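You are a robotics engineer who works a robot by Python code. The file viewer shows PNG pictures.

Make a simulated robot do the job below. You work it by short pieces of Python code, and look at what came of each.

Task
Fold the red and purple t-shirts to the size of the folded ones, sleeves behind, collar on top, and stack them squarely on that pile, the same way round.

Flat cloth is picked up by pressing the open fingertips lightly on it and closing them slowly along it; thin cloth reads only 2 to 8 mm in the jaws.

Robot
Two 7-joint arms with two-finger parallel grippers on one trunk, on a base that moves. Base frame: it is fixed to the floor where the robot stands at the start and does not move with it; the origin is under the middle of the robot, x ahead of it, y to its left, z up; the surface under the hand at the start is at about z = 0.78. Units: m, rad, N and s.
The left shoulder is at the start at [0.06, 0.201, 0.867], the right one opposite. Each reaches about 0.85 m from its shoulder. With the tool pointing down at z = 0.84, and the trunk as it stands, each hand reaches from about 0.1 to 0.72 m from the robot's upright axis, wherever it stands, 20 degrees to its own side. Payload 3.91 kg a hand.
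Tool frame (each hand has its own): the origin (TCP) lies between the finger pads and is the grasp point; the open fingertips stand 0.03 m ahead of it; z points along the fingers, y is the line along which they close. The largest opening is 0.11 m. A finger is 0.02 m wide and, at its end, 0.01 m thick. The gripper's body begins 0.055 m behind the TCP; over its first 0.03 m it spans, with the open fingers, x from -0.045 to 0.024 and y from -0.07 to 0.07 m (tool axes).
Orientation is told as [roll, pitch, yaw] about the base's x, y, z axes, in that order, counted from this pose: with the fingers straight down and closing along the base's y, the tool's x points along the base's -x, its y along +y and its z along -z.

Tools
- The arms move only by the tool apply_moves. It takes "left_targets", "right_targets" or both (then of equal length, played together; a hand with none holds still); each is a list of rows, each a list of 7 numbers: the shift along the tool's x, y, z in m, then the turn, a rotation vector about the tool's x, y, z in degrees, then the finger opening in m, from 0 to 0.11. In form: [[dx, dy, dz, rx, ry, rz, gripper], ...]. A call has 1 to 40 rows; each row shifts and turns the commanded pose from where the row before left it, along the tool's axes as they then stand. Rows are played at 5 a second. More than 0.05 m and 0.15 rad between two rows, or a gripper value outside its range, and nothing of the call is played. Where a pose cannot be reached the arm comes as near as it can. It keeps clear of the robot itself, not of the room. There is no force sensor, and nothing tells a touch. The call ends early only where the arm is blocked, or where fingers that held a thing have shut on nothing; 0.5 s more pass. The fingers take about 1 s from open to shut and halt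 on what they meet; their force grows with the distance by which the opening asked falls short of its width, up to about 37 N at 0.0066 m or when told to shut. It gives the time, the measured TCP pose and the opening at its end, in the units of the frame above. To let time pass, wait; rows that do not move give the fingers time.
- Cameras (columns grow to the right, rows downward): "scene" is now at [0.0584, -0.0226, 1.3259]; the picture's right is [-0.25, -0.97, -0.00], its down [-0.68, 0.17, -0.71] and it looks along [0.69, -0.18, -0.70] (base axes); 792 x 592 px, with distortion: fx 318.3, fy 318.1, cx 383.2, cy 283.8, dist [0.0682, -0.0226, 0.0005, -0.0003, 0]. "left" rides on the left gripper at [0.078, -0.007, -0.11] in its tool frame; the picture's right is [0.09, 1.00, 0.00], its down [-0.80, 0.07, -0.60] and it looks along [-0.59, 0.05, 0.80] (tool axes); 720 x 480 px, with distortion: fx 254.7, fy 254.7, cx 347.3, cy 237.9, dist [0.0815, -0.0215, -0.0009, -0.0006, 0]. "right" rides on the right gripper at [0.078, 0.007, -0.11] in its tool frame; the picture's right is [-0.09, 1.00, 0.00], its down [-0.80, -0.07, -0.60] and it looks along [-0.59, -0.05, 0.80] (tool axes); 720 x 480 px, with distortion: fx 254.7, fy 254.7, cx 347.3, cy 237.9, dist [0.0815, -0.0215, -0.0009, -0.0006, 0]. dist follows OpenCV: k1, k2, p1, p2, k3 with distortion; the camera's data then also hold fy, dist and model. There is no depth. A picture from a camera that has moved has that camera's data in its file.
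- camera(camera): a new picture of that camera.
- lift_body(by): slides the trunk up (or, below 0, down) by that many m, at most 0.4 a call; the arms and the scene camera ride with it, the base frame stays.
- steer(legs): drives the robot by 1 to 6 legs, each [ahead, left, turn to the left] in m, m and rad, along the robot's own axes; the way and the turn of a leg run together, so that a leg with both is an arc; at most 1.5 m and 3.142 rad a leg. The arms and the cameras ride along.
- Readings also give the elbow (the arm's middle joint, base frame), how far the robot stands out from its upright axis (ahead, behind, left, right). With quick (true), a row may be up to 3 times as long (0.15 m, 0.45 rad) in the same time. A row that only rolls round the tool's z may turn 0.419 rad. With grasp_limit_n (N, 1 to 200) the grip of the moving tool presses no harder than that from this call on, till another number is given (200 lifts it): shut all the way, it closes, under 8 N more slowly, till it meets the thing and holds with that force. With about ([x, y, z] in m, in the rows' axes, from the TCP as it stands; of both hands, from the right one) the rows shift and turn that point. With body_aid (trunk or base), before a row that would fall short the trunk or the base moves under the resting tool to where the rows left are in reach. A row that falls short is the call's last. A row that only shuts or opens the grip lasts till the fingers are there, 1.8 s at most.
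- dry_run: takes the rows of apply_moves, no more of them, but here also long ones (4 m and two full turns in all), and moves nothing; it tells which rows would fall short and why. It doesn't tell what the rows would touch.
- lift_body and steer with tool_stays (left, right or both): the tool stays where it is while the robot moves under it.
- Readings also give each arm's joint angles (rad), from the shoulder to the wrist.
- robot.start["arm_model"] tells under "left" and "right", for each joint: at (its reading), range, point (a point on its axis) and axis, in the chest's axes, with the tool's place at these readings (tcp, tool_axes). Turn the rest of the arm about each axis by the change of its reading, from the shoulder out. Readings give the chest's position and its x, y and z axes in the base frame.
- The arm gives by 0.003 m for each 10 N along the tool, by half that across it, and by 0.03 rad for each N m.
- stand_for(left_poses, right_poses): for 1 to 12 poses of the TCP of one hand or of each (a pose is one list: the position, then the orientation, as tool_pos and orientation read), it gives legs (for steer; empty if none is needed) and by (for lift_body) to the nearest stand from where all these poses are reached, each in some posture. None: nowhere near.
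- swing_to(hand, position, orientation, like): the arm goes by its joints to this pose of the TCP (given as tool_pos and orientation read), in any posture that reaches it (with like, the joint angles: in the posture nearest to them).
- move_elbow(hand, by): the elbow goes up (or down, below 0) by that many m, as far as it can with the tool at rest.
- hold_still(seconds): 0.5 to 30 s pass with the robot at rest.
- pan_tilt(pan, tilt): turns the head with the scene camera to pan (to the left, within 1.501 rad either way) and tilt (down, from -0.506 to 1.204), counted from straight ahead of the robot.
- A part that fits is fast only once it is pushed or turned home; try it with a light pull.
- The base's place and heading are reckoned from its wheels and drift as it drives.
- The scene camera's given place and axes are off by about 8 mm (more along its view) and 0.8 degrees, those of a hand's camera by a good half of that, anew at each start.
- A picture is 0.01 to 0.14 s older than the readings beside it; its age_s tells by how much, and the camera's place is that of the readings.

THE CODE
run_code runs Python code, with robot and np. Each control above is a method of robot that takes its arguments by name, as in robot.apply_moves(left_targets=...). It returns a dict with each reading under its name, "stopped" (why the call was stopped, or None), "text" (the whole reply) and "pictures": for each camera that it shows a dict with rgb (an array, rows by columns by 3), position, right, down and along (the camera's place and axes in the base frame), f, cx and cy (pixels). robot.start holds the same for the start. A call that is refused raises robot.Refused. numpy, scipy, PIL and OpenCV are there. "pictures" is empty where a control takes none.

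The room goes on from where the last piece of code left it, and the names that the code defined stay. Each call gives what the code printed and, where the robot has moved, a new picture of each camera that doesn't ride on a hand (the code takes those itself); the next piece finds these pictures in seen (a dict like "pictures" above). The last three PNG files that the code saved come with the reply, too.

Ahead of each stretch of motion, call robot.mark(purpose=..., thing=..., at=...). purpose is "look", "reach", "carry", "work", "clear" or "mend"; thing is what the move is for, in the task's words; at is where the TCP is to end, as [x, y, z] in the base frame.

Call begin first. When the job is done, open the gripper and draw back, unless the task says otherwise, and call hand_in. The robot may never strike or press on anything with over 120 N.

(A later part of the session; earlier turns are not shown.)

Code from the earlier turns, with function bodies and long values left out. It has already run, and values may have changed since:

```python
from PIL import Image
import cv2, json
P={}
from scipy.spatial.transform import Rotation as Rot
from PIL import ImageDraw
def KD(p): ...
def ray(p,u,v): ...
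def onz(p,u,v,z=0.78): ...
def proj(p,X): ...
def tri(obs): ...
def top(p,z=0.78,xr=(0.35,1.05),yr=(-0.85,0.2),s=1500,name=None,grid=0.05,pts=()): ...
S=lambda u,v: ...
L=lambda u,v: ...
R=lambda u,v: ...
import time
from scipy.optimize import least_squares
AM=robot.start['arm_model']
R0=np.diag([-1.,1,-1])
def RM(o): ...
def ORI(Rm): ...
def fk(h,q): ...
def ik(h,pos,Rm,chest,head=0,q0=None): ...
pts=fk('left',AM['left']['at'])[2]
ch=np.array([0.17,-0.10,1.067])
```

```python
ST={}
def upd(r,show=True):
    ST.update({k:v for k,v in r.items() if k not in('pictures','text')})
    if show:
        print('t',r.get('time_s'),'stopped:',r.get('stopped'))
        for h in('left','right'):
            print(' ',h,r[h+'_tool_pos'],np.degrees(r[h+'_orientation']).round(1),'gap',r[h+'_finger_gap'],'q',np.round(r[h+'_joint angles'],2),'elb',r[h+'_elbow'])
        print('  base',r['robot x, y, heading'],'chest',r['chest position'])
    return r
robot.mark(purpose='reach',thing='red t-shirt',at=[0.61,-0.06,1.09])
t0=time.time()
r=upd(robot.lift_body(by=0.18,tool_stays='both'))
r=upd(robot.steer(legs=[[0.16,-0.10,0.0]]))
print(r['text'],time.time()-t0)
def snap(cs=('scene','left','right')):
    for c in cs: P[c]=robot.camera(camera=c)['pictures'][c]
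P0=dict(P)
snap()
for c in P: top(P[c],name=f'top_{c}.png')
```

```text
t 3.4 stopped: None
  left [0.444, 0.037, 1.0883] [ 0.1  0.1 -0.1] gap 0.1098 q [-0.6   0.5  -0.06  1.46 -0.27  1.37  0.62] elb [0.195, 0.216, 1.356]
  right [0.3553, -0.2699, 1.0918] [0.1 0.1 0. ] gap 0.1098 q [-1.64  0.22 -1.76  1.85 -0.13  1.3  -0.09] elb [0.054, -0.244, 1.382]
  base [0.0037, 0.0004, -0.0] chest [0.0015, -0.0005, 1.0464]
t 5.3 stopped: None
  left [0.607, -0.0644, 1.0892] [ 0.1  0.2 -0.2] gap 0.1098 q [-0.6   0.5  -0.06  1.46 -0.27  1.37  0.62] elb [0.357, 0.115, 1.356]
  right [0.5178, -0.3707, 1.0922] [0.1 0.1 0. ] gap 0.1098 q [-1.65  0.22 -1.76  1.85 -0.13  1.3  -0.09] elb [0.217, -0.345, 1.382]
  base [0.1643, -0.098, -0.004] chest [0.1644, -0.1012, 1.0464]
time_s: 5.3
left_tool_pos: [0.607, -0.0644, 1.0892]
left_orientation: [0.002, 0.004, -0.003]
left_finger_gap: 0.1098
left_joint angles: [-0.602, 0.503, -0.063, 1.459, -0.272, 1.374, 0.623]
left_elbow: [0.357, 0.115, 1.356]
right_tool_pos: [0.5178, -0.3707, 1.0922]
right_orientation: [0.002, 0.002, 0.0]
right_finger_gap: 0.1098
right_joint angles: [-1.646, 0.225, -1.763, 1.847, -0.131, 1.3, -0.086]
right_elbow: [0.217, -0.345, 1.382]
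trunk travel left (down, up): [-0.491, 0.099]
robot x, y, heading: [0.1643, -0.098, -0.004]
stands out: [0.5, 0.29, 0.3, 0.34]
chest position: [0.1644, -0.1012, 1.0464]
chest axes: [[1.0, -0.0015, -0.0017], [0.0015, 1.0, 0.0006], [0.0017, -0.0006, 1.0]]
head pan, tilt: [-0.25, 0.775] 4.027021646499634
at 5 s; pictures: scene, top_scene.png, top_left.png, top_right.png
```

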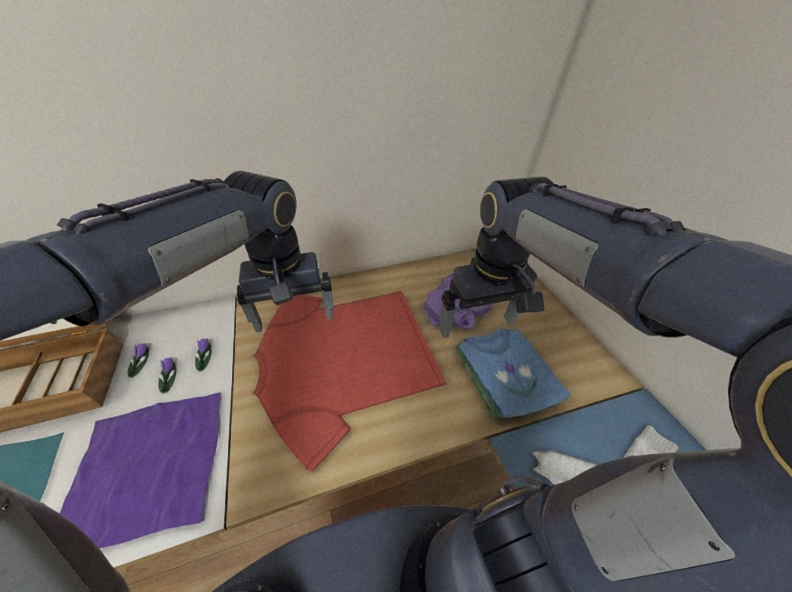

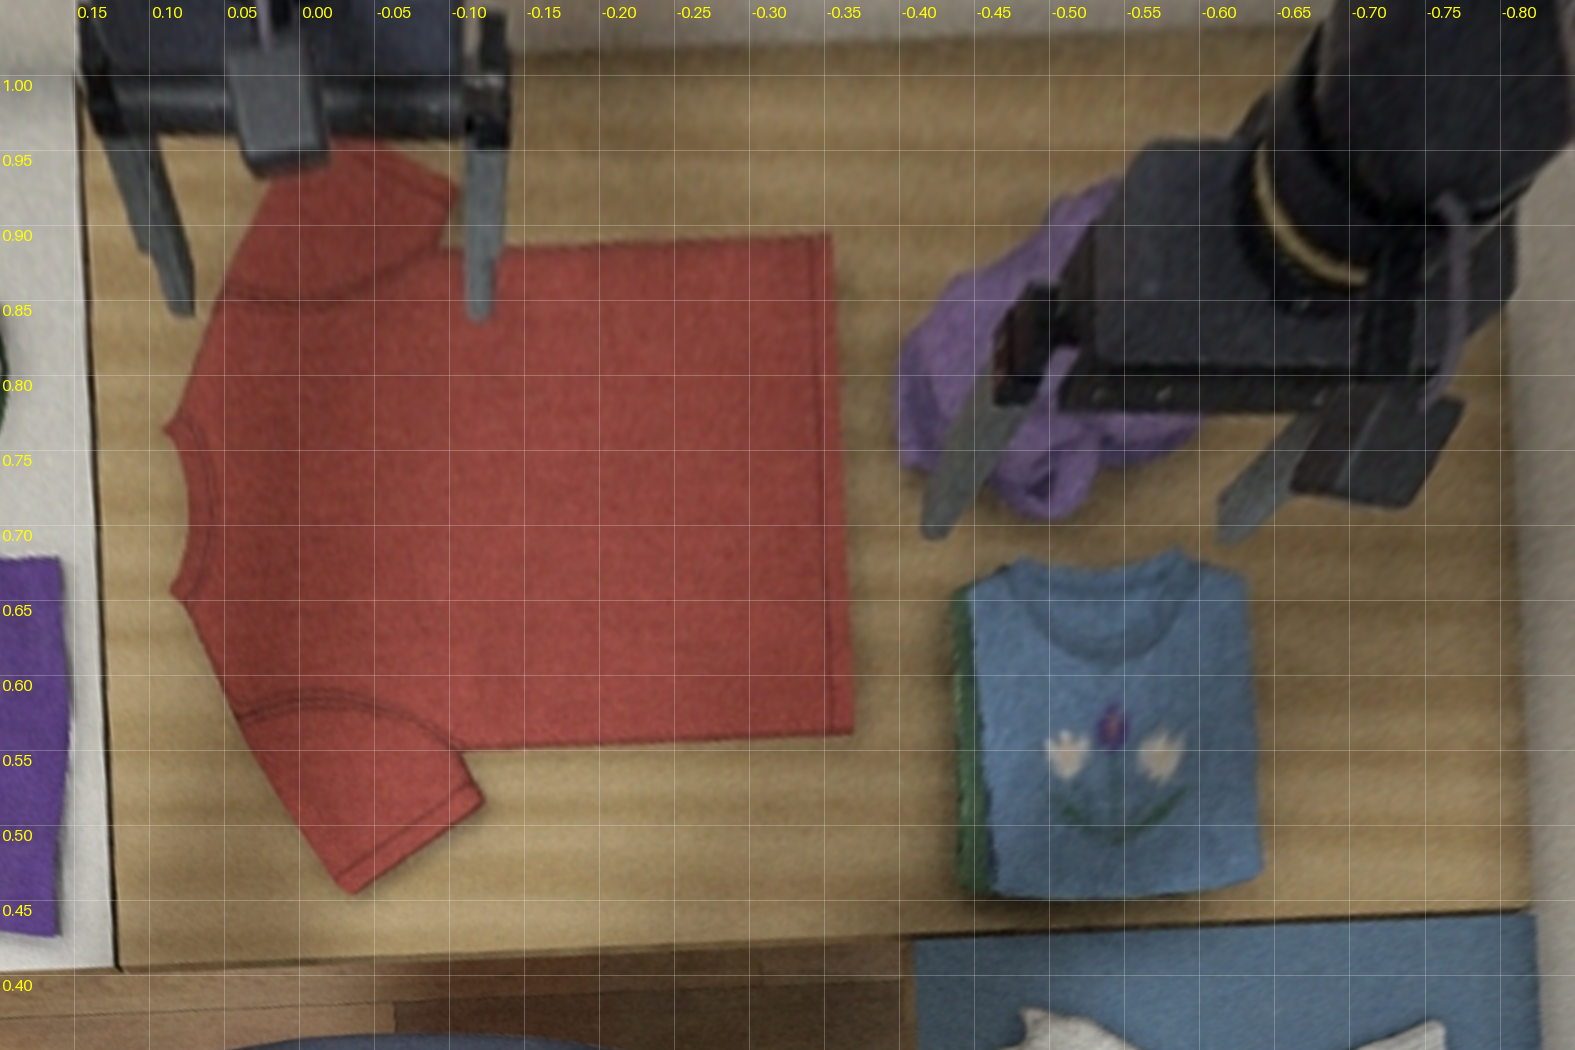

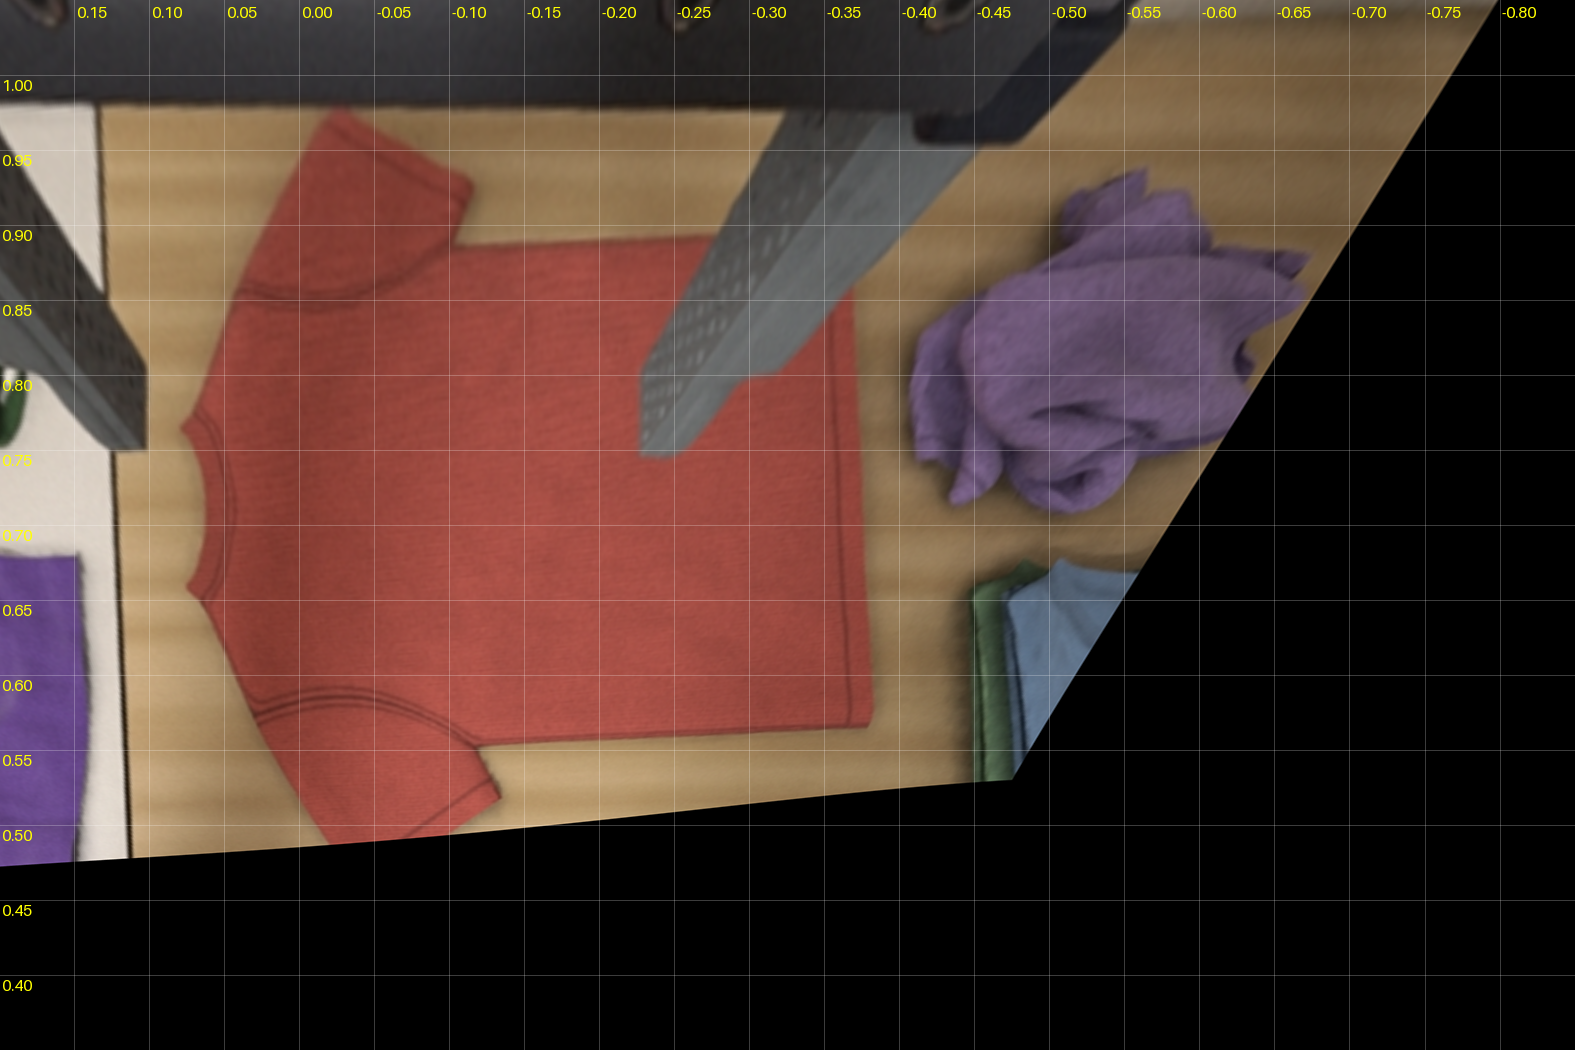

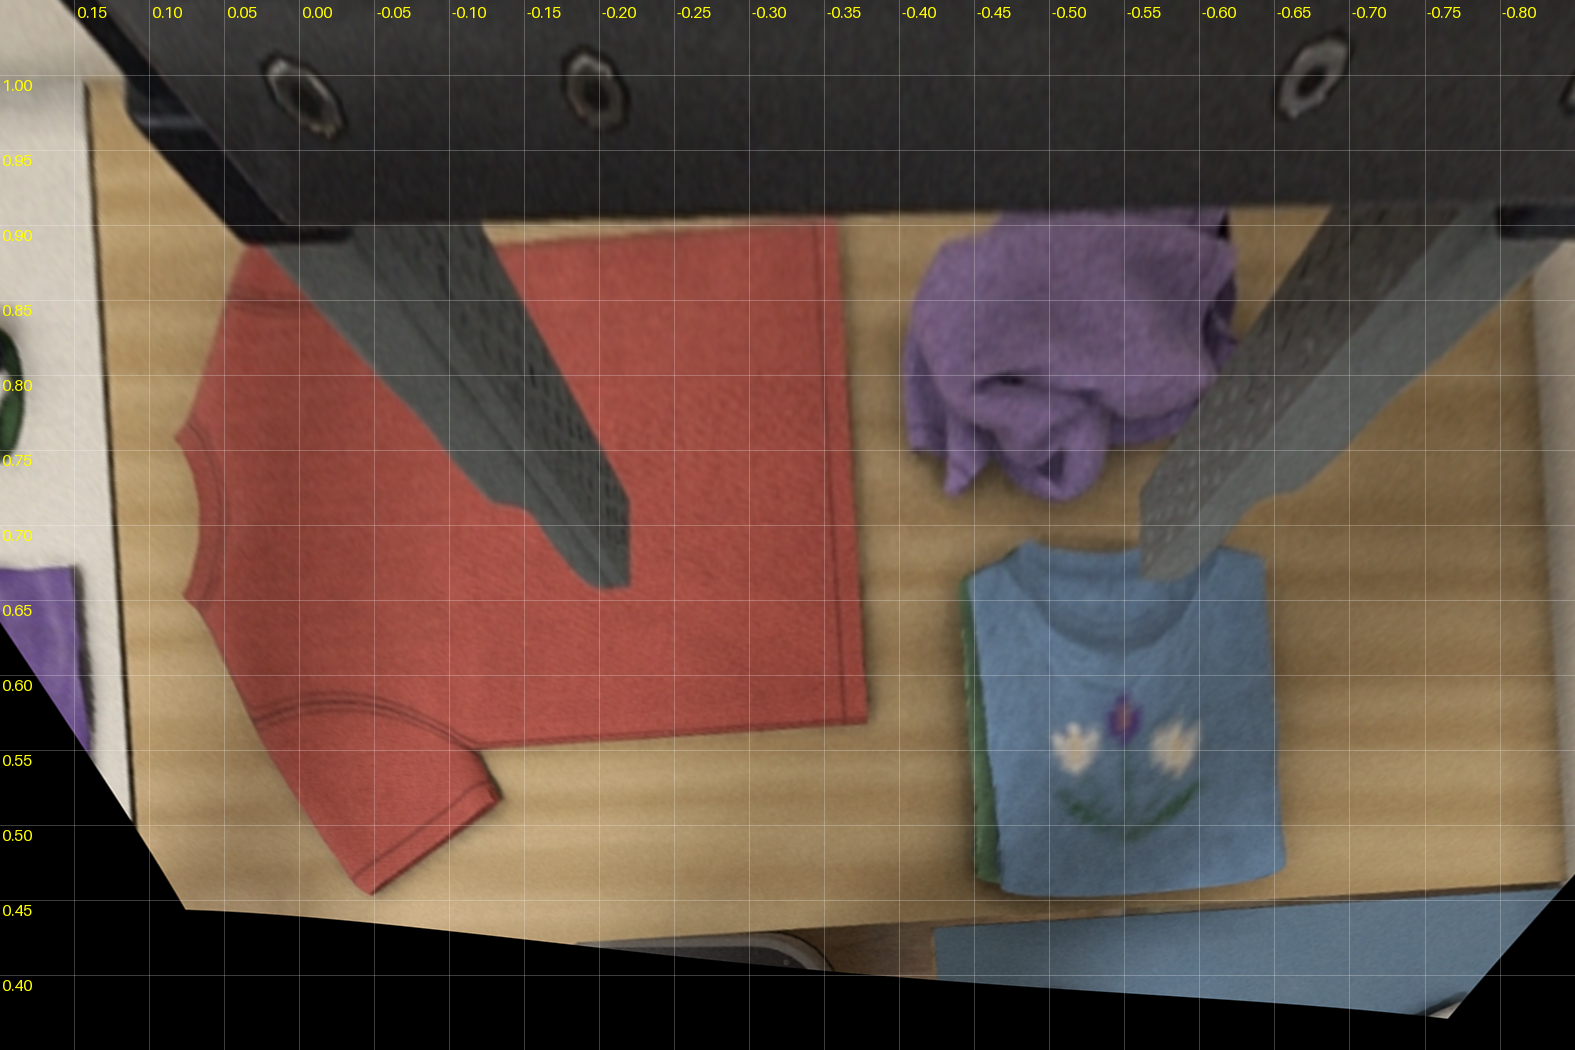

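```python
from scipy.spatial.transform import Slerp
from scipy.interpolate import PchipInterpolator
HS=('left','right')
CMD={}
def sync(hs=HS,g=None):
    for h in hs:
        CMD[h]=(np.array(ST[h+'_tool_pos']),RM(ST[h+'_orientation']),CMD[h][2] if h in CMD else 0.11)
sync()
def RD(roll=0,pitch=0,yaw=0): return RM(np.radians([roll,pitch,yaw]))
def RT(yaw=0,tilt=0,az=0):
    # hand turned by yaw about its own axis, then fingers leaned by tilt toward azimuth az
    a=np.radians(az);ax=np.array([np.sin(a),-np.cos(a),0])
    return Rot.from_rotvec(ax*np.radians(tilt)).as_matrix()@RD(0,0,yaw)
def tcp_of(tip,Rm): return np.array(tip,float)-0.03*Rm[:,2]
def tip_of(h): return np.array(ST[h+'_tool_pos'])+0.03*RM(ST[h+'_orientation'])[:,2]
def spline(h,wps,ease=True,start=None):
    # wps: (row index, pos, R, grip); returns one pose per row
    s=start or CMD[h]
    ks=[0]+[w[0] for w in wps];ps=[s[0]];Rs=[s[1]];gs=[s[2]]
    for w in wps:
        ps.append(ps[-1] if w[1] is None else np.array(w[1],float));Rs.append(Rs[-1] if w[2] is None else w[2]);gs.append(gs[-1] if w[3] is None else w[3])
    t=np.arange(1,ks[-1]+1);ps=np.array(ps)
    if ease and len(ks)>2: pp=PchipInterpolator(ks,ps)(t)
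    else: pp=np.stack([np.interp(t,ks,ps[:,i]) for i in range(3)],-1)
    RR=Slerp(ks,Rot.from_matrix(np.array(Rs)))(t).as_matrix();gg=np.interp(t,ks,gs)
    return [(pp[i],RR[i],float(gg[i])) for i in range(len(t))]
def torows(h,poses,start=None):
    p,Rm,g=start or CMD[h];rows=[]
    for q,Q,gg in poses:
        rows.append([*map(float,Rm.T@(q-p)),*map(float,np.degrees(Rot.from_matrix(Rm.T@Q).as_rotvec())),float(np.clip(gg,0,0.11))]);p,Rm=q,Q
    return rows
def play(left=None,right=None,dry=False,show=True,**kw):
    d={h:list(v) for h,v in(('left',left),('right',right)) if v}
    n=max(len(v) for v in d.values())
    for h in d: d[h]+= [d[h][-1]]*(n-len(d[h]))
    for h in d:
        rows=np.array(torows(h,d[h]));ms=np.linalg.norm(rows[:,:3],axis=1).max();mr=np.radians(np.linalg.norm(rows[:,3:6],axis=1).max())
        if dry: print(h,'rows',n,'max step',round(ms,4),'turn',round(mr,3))
    if dry:
        k=int(np.ceil(n/40))
        idx=sorted(set(list(range(k-1,n,k))+[n-1]))[-40:]
        r=robot.dry_run(**{h+'_targets':torows(h,[d[h][i] for i in idx]) for h in d});print(r['text']);return r
    for i in range(0,n,40):
        r=robot.apply_moves(**{h+'_targets':torows(h,d[h][i:i+40]) for h in d},**kw)
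        for h in d: CMD[h]=d[h][i:i+40][-1]
        upd(r,False)
        err={h:np.array(r[h+'_tool_pos'])-CMD[h][0] for h in d}
        if r['stopped'] or max(np.linalg.norm(e) for e in err.values())>0.015:
            print('!!',r['text']);sync(tuple(d));return r
    if show:
        upd(r);print('  err mm',{h:(e*1000).round(1) for h,e in err.items()})
    return r
TZ=0.78
ang=2.7
U=np.array([-np.sin(np.radians(ang)),np.cos(np.radians(ang)),0]);V=np.array([U[1],-U[0],0]);Z=np.array([0,0,1.])
RL=RD(0,0,-90+ang);RR_=RD(0,0,90+ang)
gl=np.array([0.487,-0.055,0]);gr=np.array([0.587,-0.354,0])
l=spline('left',[(8,gl+[0.02,0,0.90],RD(0,0,-66),0.055),(12,gl+[0,0,0.835],RL,0.04)])
r_=spline('right',[(8,gr+[-0.01,0,0.90],RD(0,0,64),0.055),(12,gr+[0,0,0.835],RR_,0.04)])
play(l,r_,dry=True)
```

```text
left rows 12 max step 0.0327 turn 0.144
right rows 12 max step 0.0305 turn 0.14
every row is in reach
at 5 s; pictures: scene
```

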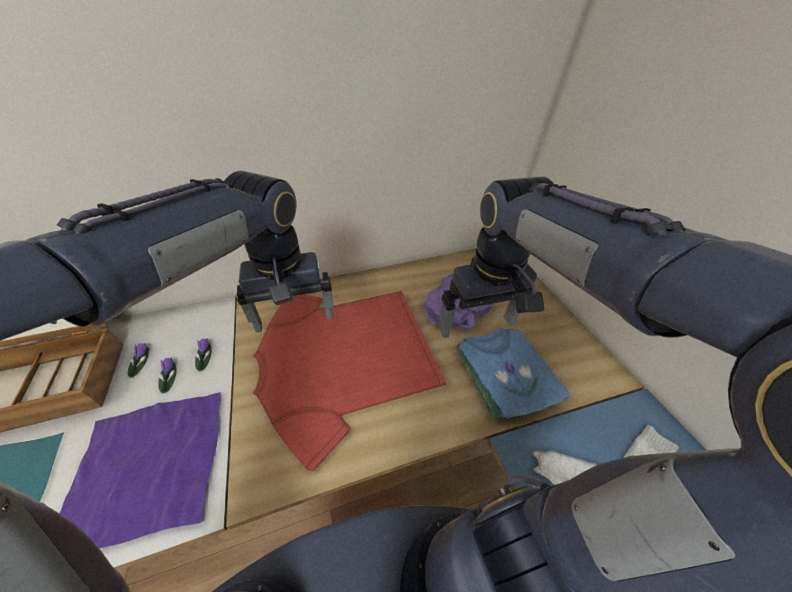

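```python
robot.mark(purpose='reach',thing='red t-shirt near sleeve and hem corner',at=[0.487,-0.055,0.81])
play(l,r_)
snap()
def big(c,name=None,k=2,box=None,pts=()):
    im=Image.fromarray(P[c]['rgb']);o=(0,0)
    if box: im=im.crop(box);o=box[:2]
    im=im.resize((int(im.width*k),int(im.height*k)),Image.LANCZOS)
    d=ImageDraw.Draw(im)
    for q in pts:
        u,v=(proj(P[c],np.array(q))[0]-o+.5)*k; d.ellipse([u-4,v-4,u+4,v+4],outline=(0,255,255),width=2)
    im.save(name or c+'.png');return im
big('left',pts=[gl+Z*TZ+V*s for s in(-.02,.02)]);big('right',pts=[gr+Z*TZ+V*s for s in(-.02,.02)])
```

```text
t 8.8 stopped: None
  left [0.4868, -0.0551, 0.835] [ -0.1  -0.1 -87.4] gap 0.0403 q [-0.44  0.76  0.07  2.17 -0.77  0.52 -0.3 ] elb [0.433, 0.092, 1.311]
  right [0.5859, -0.3532, 0.8363] [ 0.1  0.2 92.6] gap 0.0399 q [-0.29  0.69 -0.54  1.95 -0.04  0.52 -1.72] elb [0.429, -0.335, 1.312]
  base [0.1643, -0.098, -0.004] chest [0.1647, -0.101, 1.0466]
  err mm {'left': array([-0.2, -0.1,  0. ]), 'right': array([-1.1,  0.8,  1.3])}
at 9 s; pictures: scene, left.png, right.png
```

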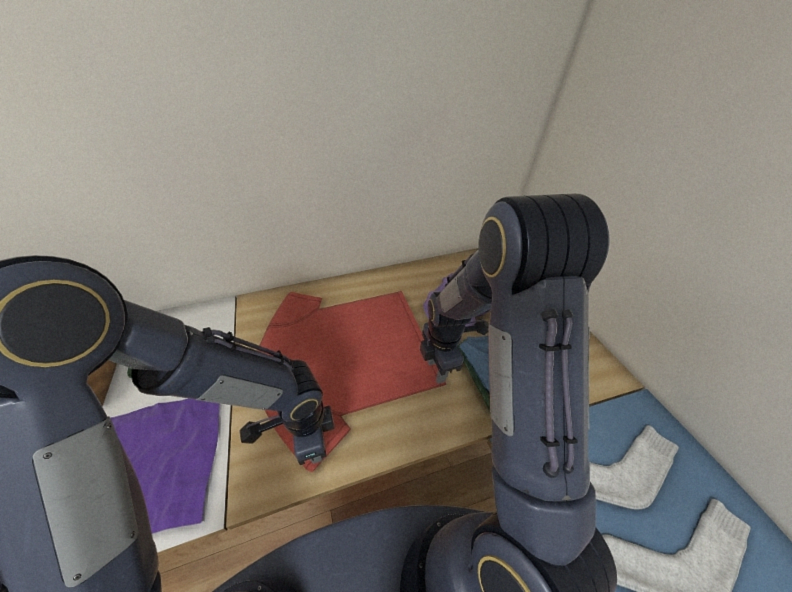

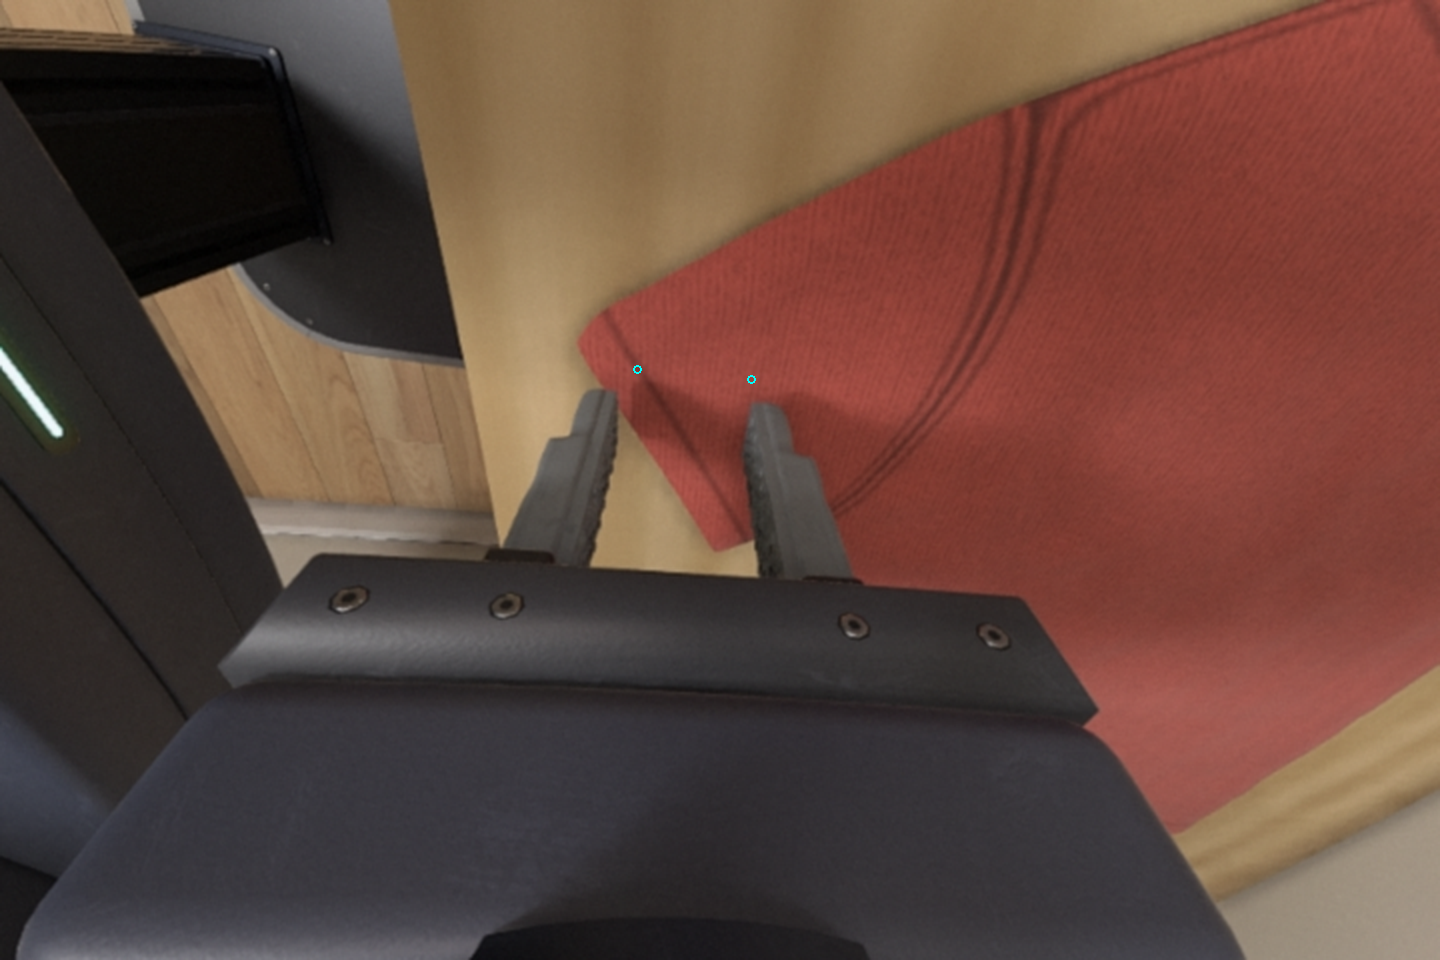

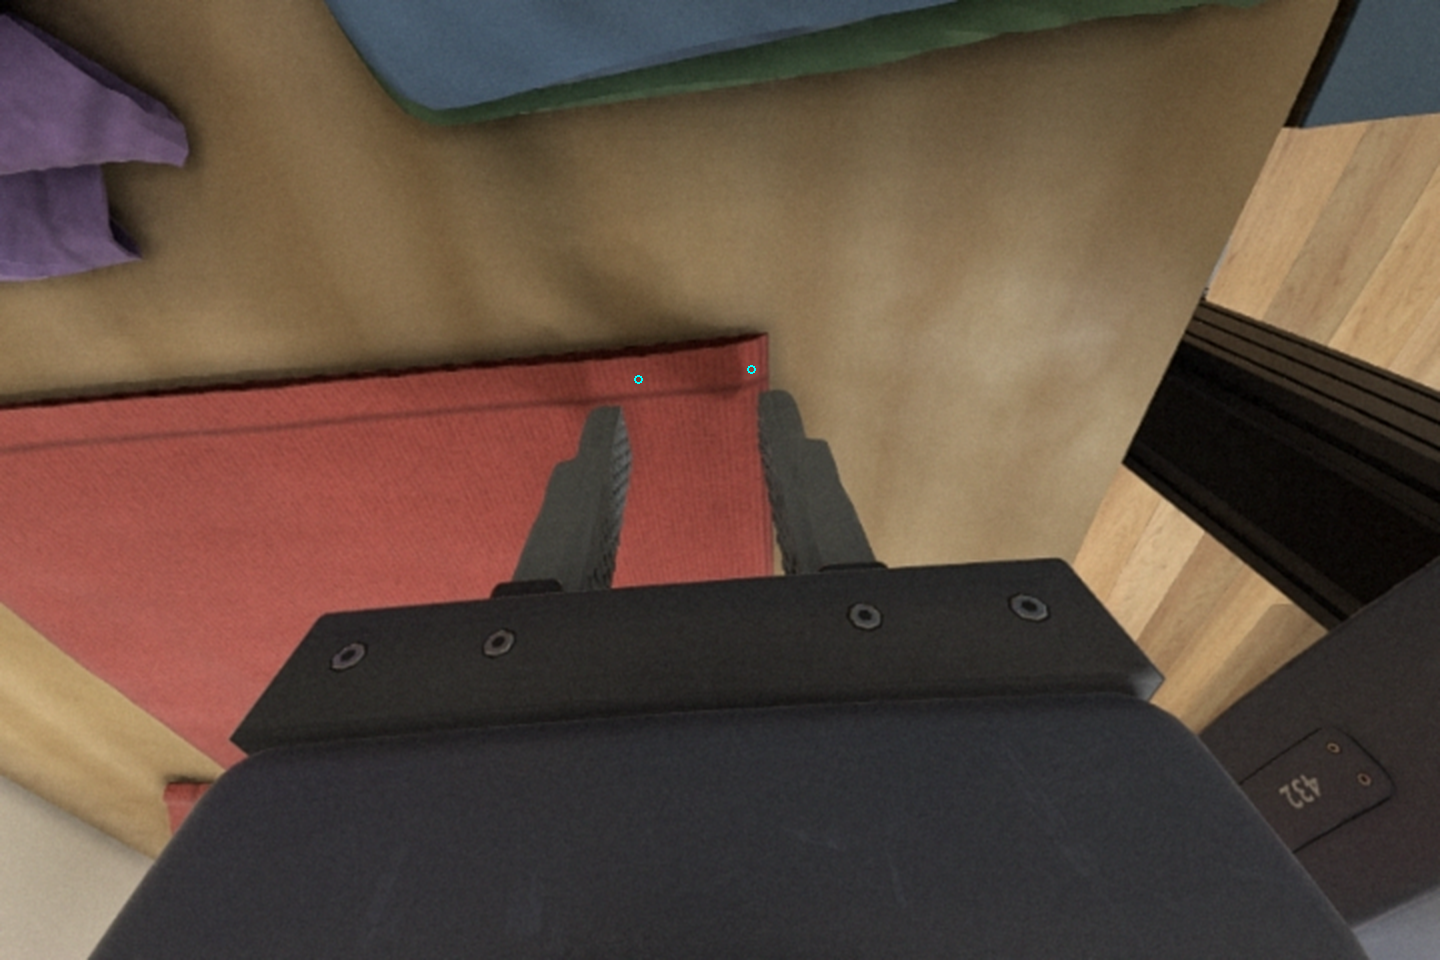

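```python
P1=dict(P)
gr=np.array([0.588,-0.349,0])
l=spline('left',[(2,gl+Z*0.817,None,None),(4,gl+Z*0.8095,None,None)])
r_=spline('right',[(2,gr+Z*0.816,None,None),(4,gr+Z*0.8085,None,None)])
play(l,r_)
snap()
big('left',k=4,box=(220,100,470,320));big('right',k=4,box=(220,100,470,320))
```

```text
t 9.9 stopped: None
  left [0.4866, -0.0545, 0.8124] [ -0.1  -0.2 -87.4] gap 0.0403 q [-0.46  0.83  0.01  2.16 -0.82  0.44 -0.26] elb [0.446, 0.075, 1.3]
  right [0.5868, -0.3482, 0.8119] [-0.1  0.1 92.6] gap 0.0399 q [-0.25  0.76 -0.5   1.94 -0.02  0.46 -1.72] elb [0.448, -0.332, 1.297]
  base [0.1643, -0.0979, -0.004] chest [0.1641, -0.1008, 1.047]
  err mm {'left': array([-0.4,  0.5,  2.9]), 'right': array([-1.2,  0.8,  3.4])}
at 10 s; pictures: scene, left.png, right.png
```

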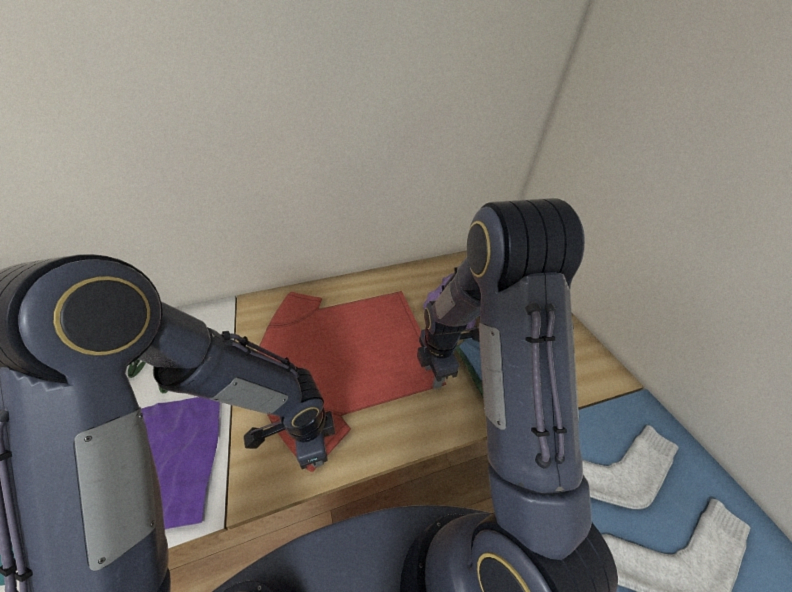

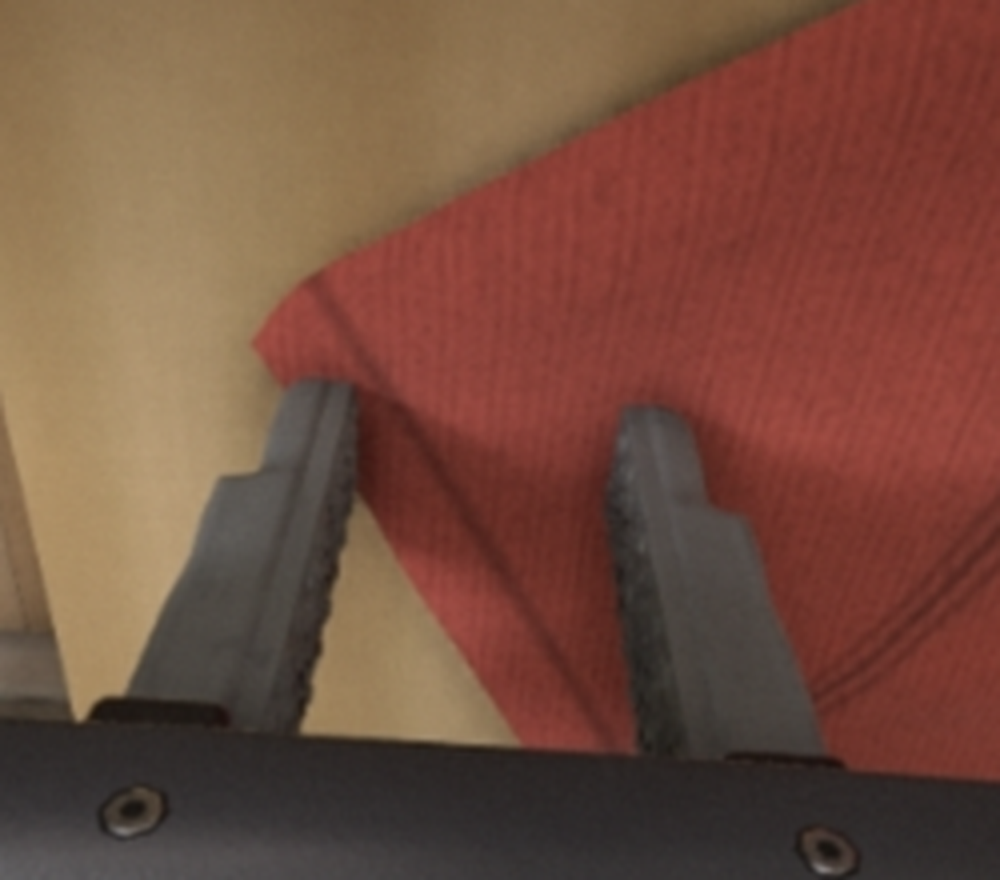

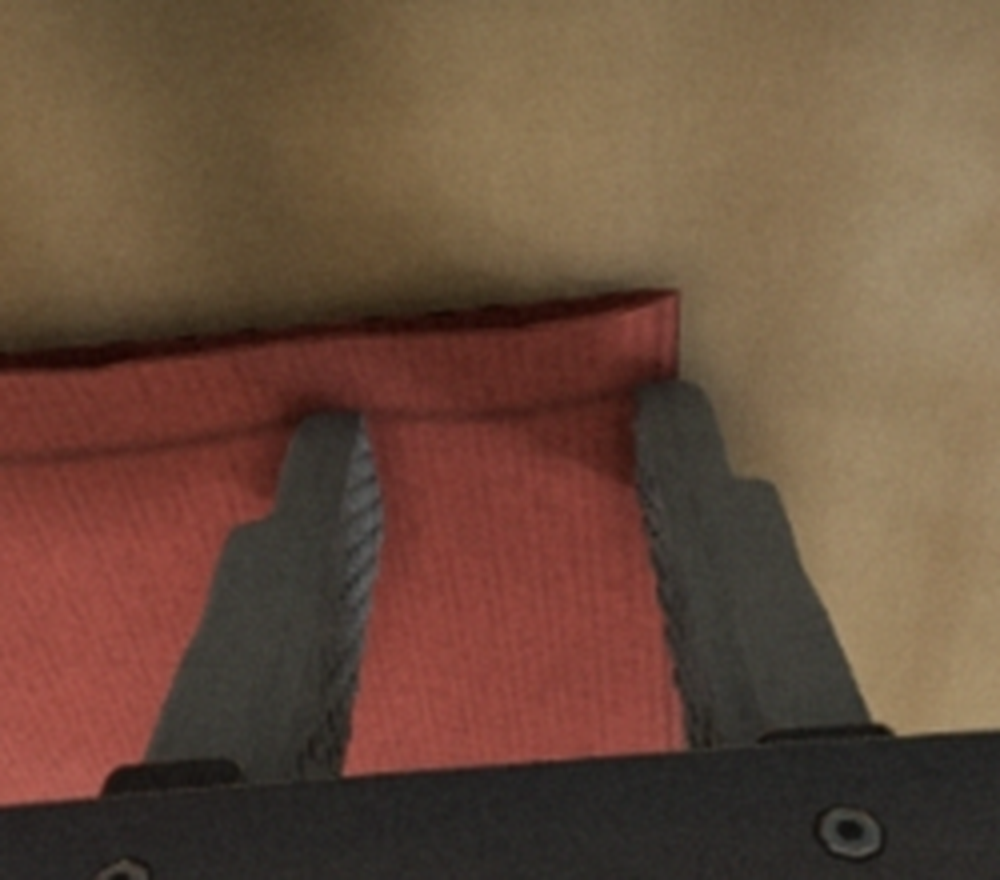

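```python
robot.mark(purpose='work',thing='pinch the near side of the red t-shirt',at=[0.5,-0.055,0.81])
def pinch(h,shift=(0,0,0),g0=None,step=0.0045):
    p,Rm,g=CMD[h];n=max(1,int(round((g-0.012)/step)))
    gs=list(np.linspace(g,0.012,n+1)[1:])+[0.0,0.0,0.0]
    fr=list(np.linspace(0,0.8,n+1)[1:])+[1,1,1]
    return [(p+np.array(shift)*f,Rm,x) for f,x in zip(fr,gs)]
play(pinch('left',V*0.012+Z*0.0005),pinch('right',V*0.012))
snap()
big('left',k=4,box=(220,100,470,320));big('right',k=4,box=(220,100,470,320))
```

```text
t 12.0 stopped: None
  left [0.499, -0.0545, 0.8126] [  0.3  -0.4 -87.6] gap 0.0046 q [-0.43  0.83  0.03  2.13 -0.82  0.46 -0.29] elb [0.45, 0.08, 1.297]
  right [0.5979, -0.348, 0.8121] [-0.1  0.  92.5] gap 0.0042 q [-0.24  0.77 -0.49  1.9  -0.02  0.48 -1.72] elb [0.451, -0.333, 1.294]
  base [0.1643, -0.098, -0.004] chest [0.164, -0.1008, 1.0466]
  err mm {'left': array([ 0. , -0.1,  2.6]), 'right': array([-2.1,  0.4,  3.6])}
at 12 s; pictures: scene, left.png, right.png
```

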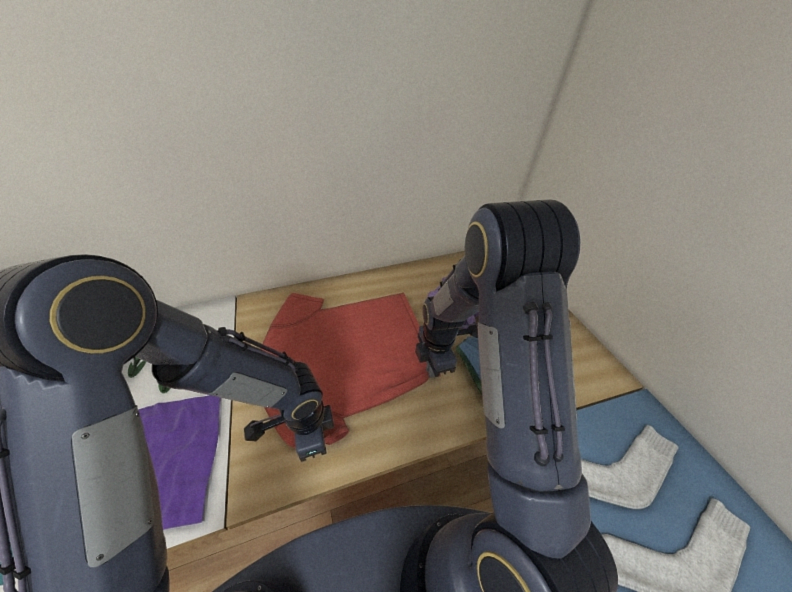

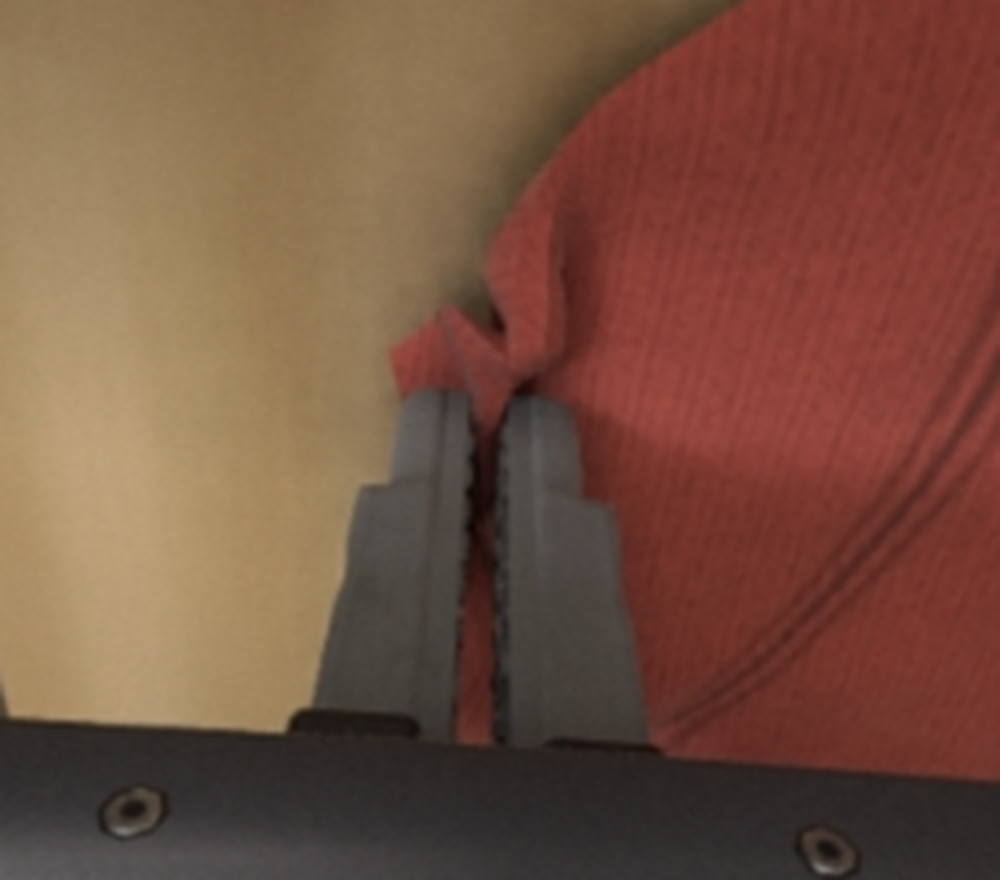

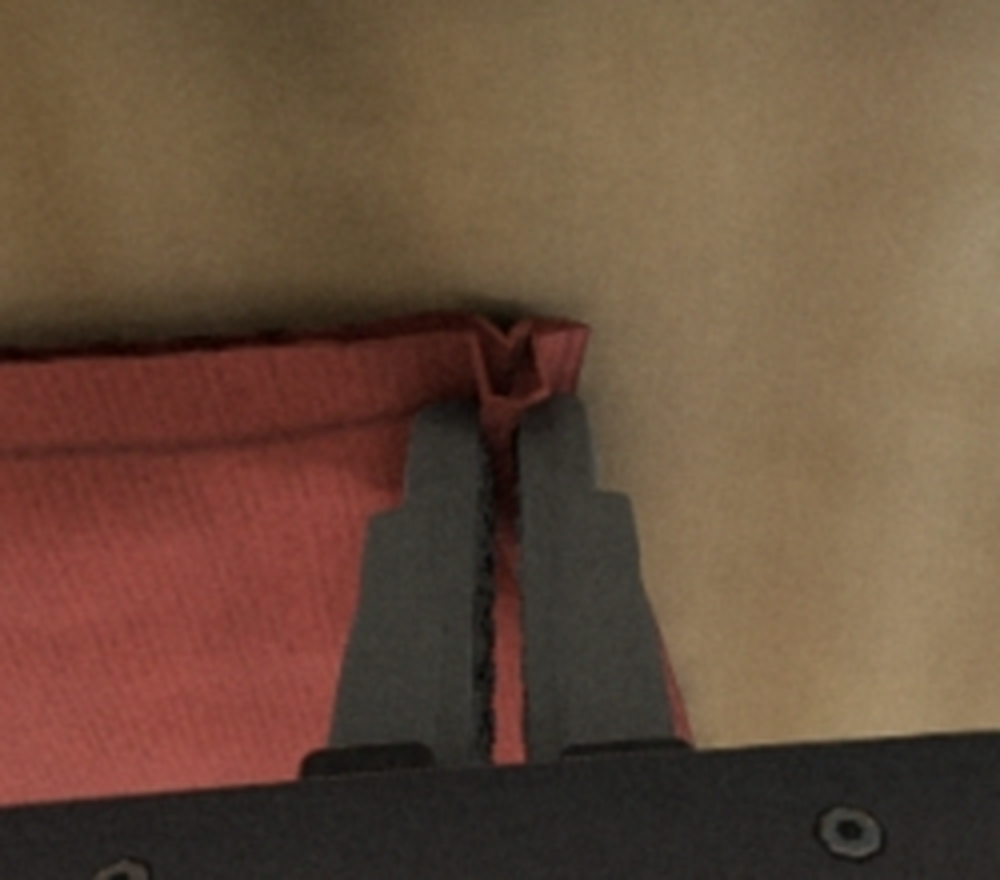

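```python
def arc(h,tip1,height,n,Rend,g=0.0,skew=0.0):
    p,Rm,_=CMD[h];tip0=p+0.03*Rm[:,2];tip1=np.array(tip1);out=[]
    sl=Slerp([0,1],Rot.from_matrix([Rm,Rend]))
    for i in range(1,n+1):
        s=i/n;s=0.5*s+0.5*(3*s*s-2*s**3);th=np.pi*s;f=(1-np.cos(th))/2
        tip=tip0+(tip1-tip0)*f+Z*height*np.sin(th)
        Q=sl(s).as_matrix();out.append((tcp_of(tip,Q),Q,g))
    return out
tl=np.array([0.499,-0.0545,0])+V*0.238+Z*0.800
tr=np.array([0.600,-0.3485,0])+V*0.072+Z*0.799
l=arc('left',tl,0.085,20,RT(-90+ang,20,180+ang));r_=arc('right',tr,0.028,20,RT(90+ang,28,180+ang))
r=play(l,r_,dry=True)
if 'every row is in reach' in r['text']:
    robot.mark(purpose='work',thing='fold the near side of the red t-shirt',at=list(l[-1][0]))
    play(l,r_)
    snap();big('left');big('right');top(P['scene'],name='top_scene.png')
```

```text
left rows 20 max step 0.0241 turn 0.022
right rows 20 max step 0.0082 turn 0.03
every row is in reach
t 16.5 stopped: None
  left [0.7471, -0.0425, 0.8294] [-19.9  -0.1 -87.4] gap 0.0042 q [-0.12  1.34  0.24  0.73 -0.46  1.52 -1.11] elb [0.55, 0.088, 1.132]
  right [0.6849, -0.3438, 0.8265] [27.9 -0.2 92.6] gap 0.0042 q [-0.14  1.14 -0.46  1.08  0.01  1.42 -1.7 ] elb [0.527, -0.311, 1.193]
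  base [0.1643, -0.098, -0.004] chest [0.1659, -0.1009, 1.0465]
  err mm {'left': array([0.1, 0.3, 1.2]), 'right': array([-1.1,  0.6,  1. ])}
at 17 s; pictures: scene, left.png, right.png, top_scene.png
```

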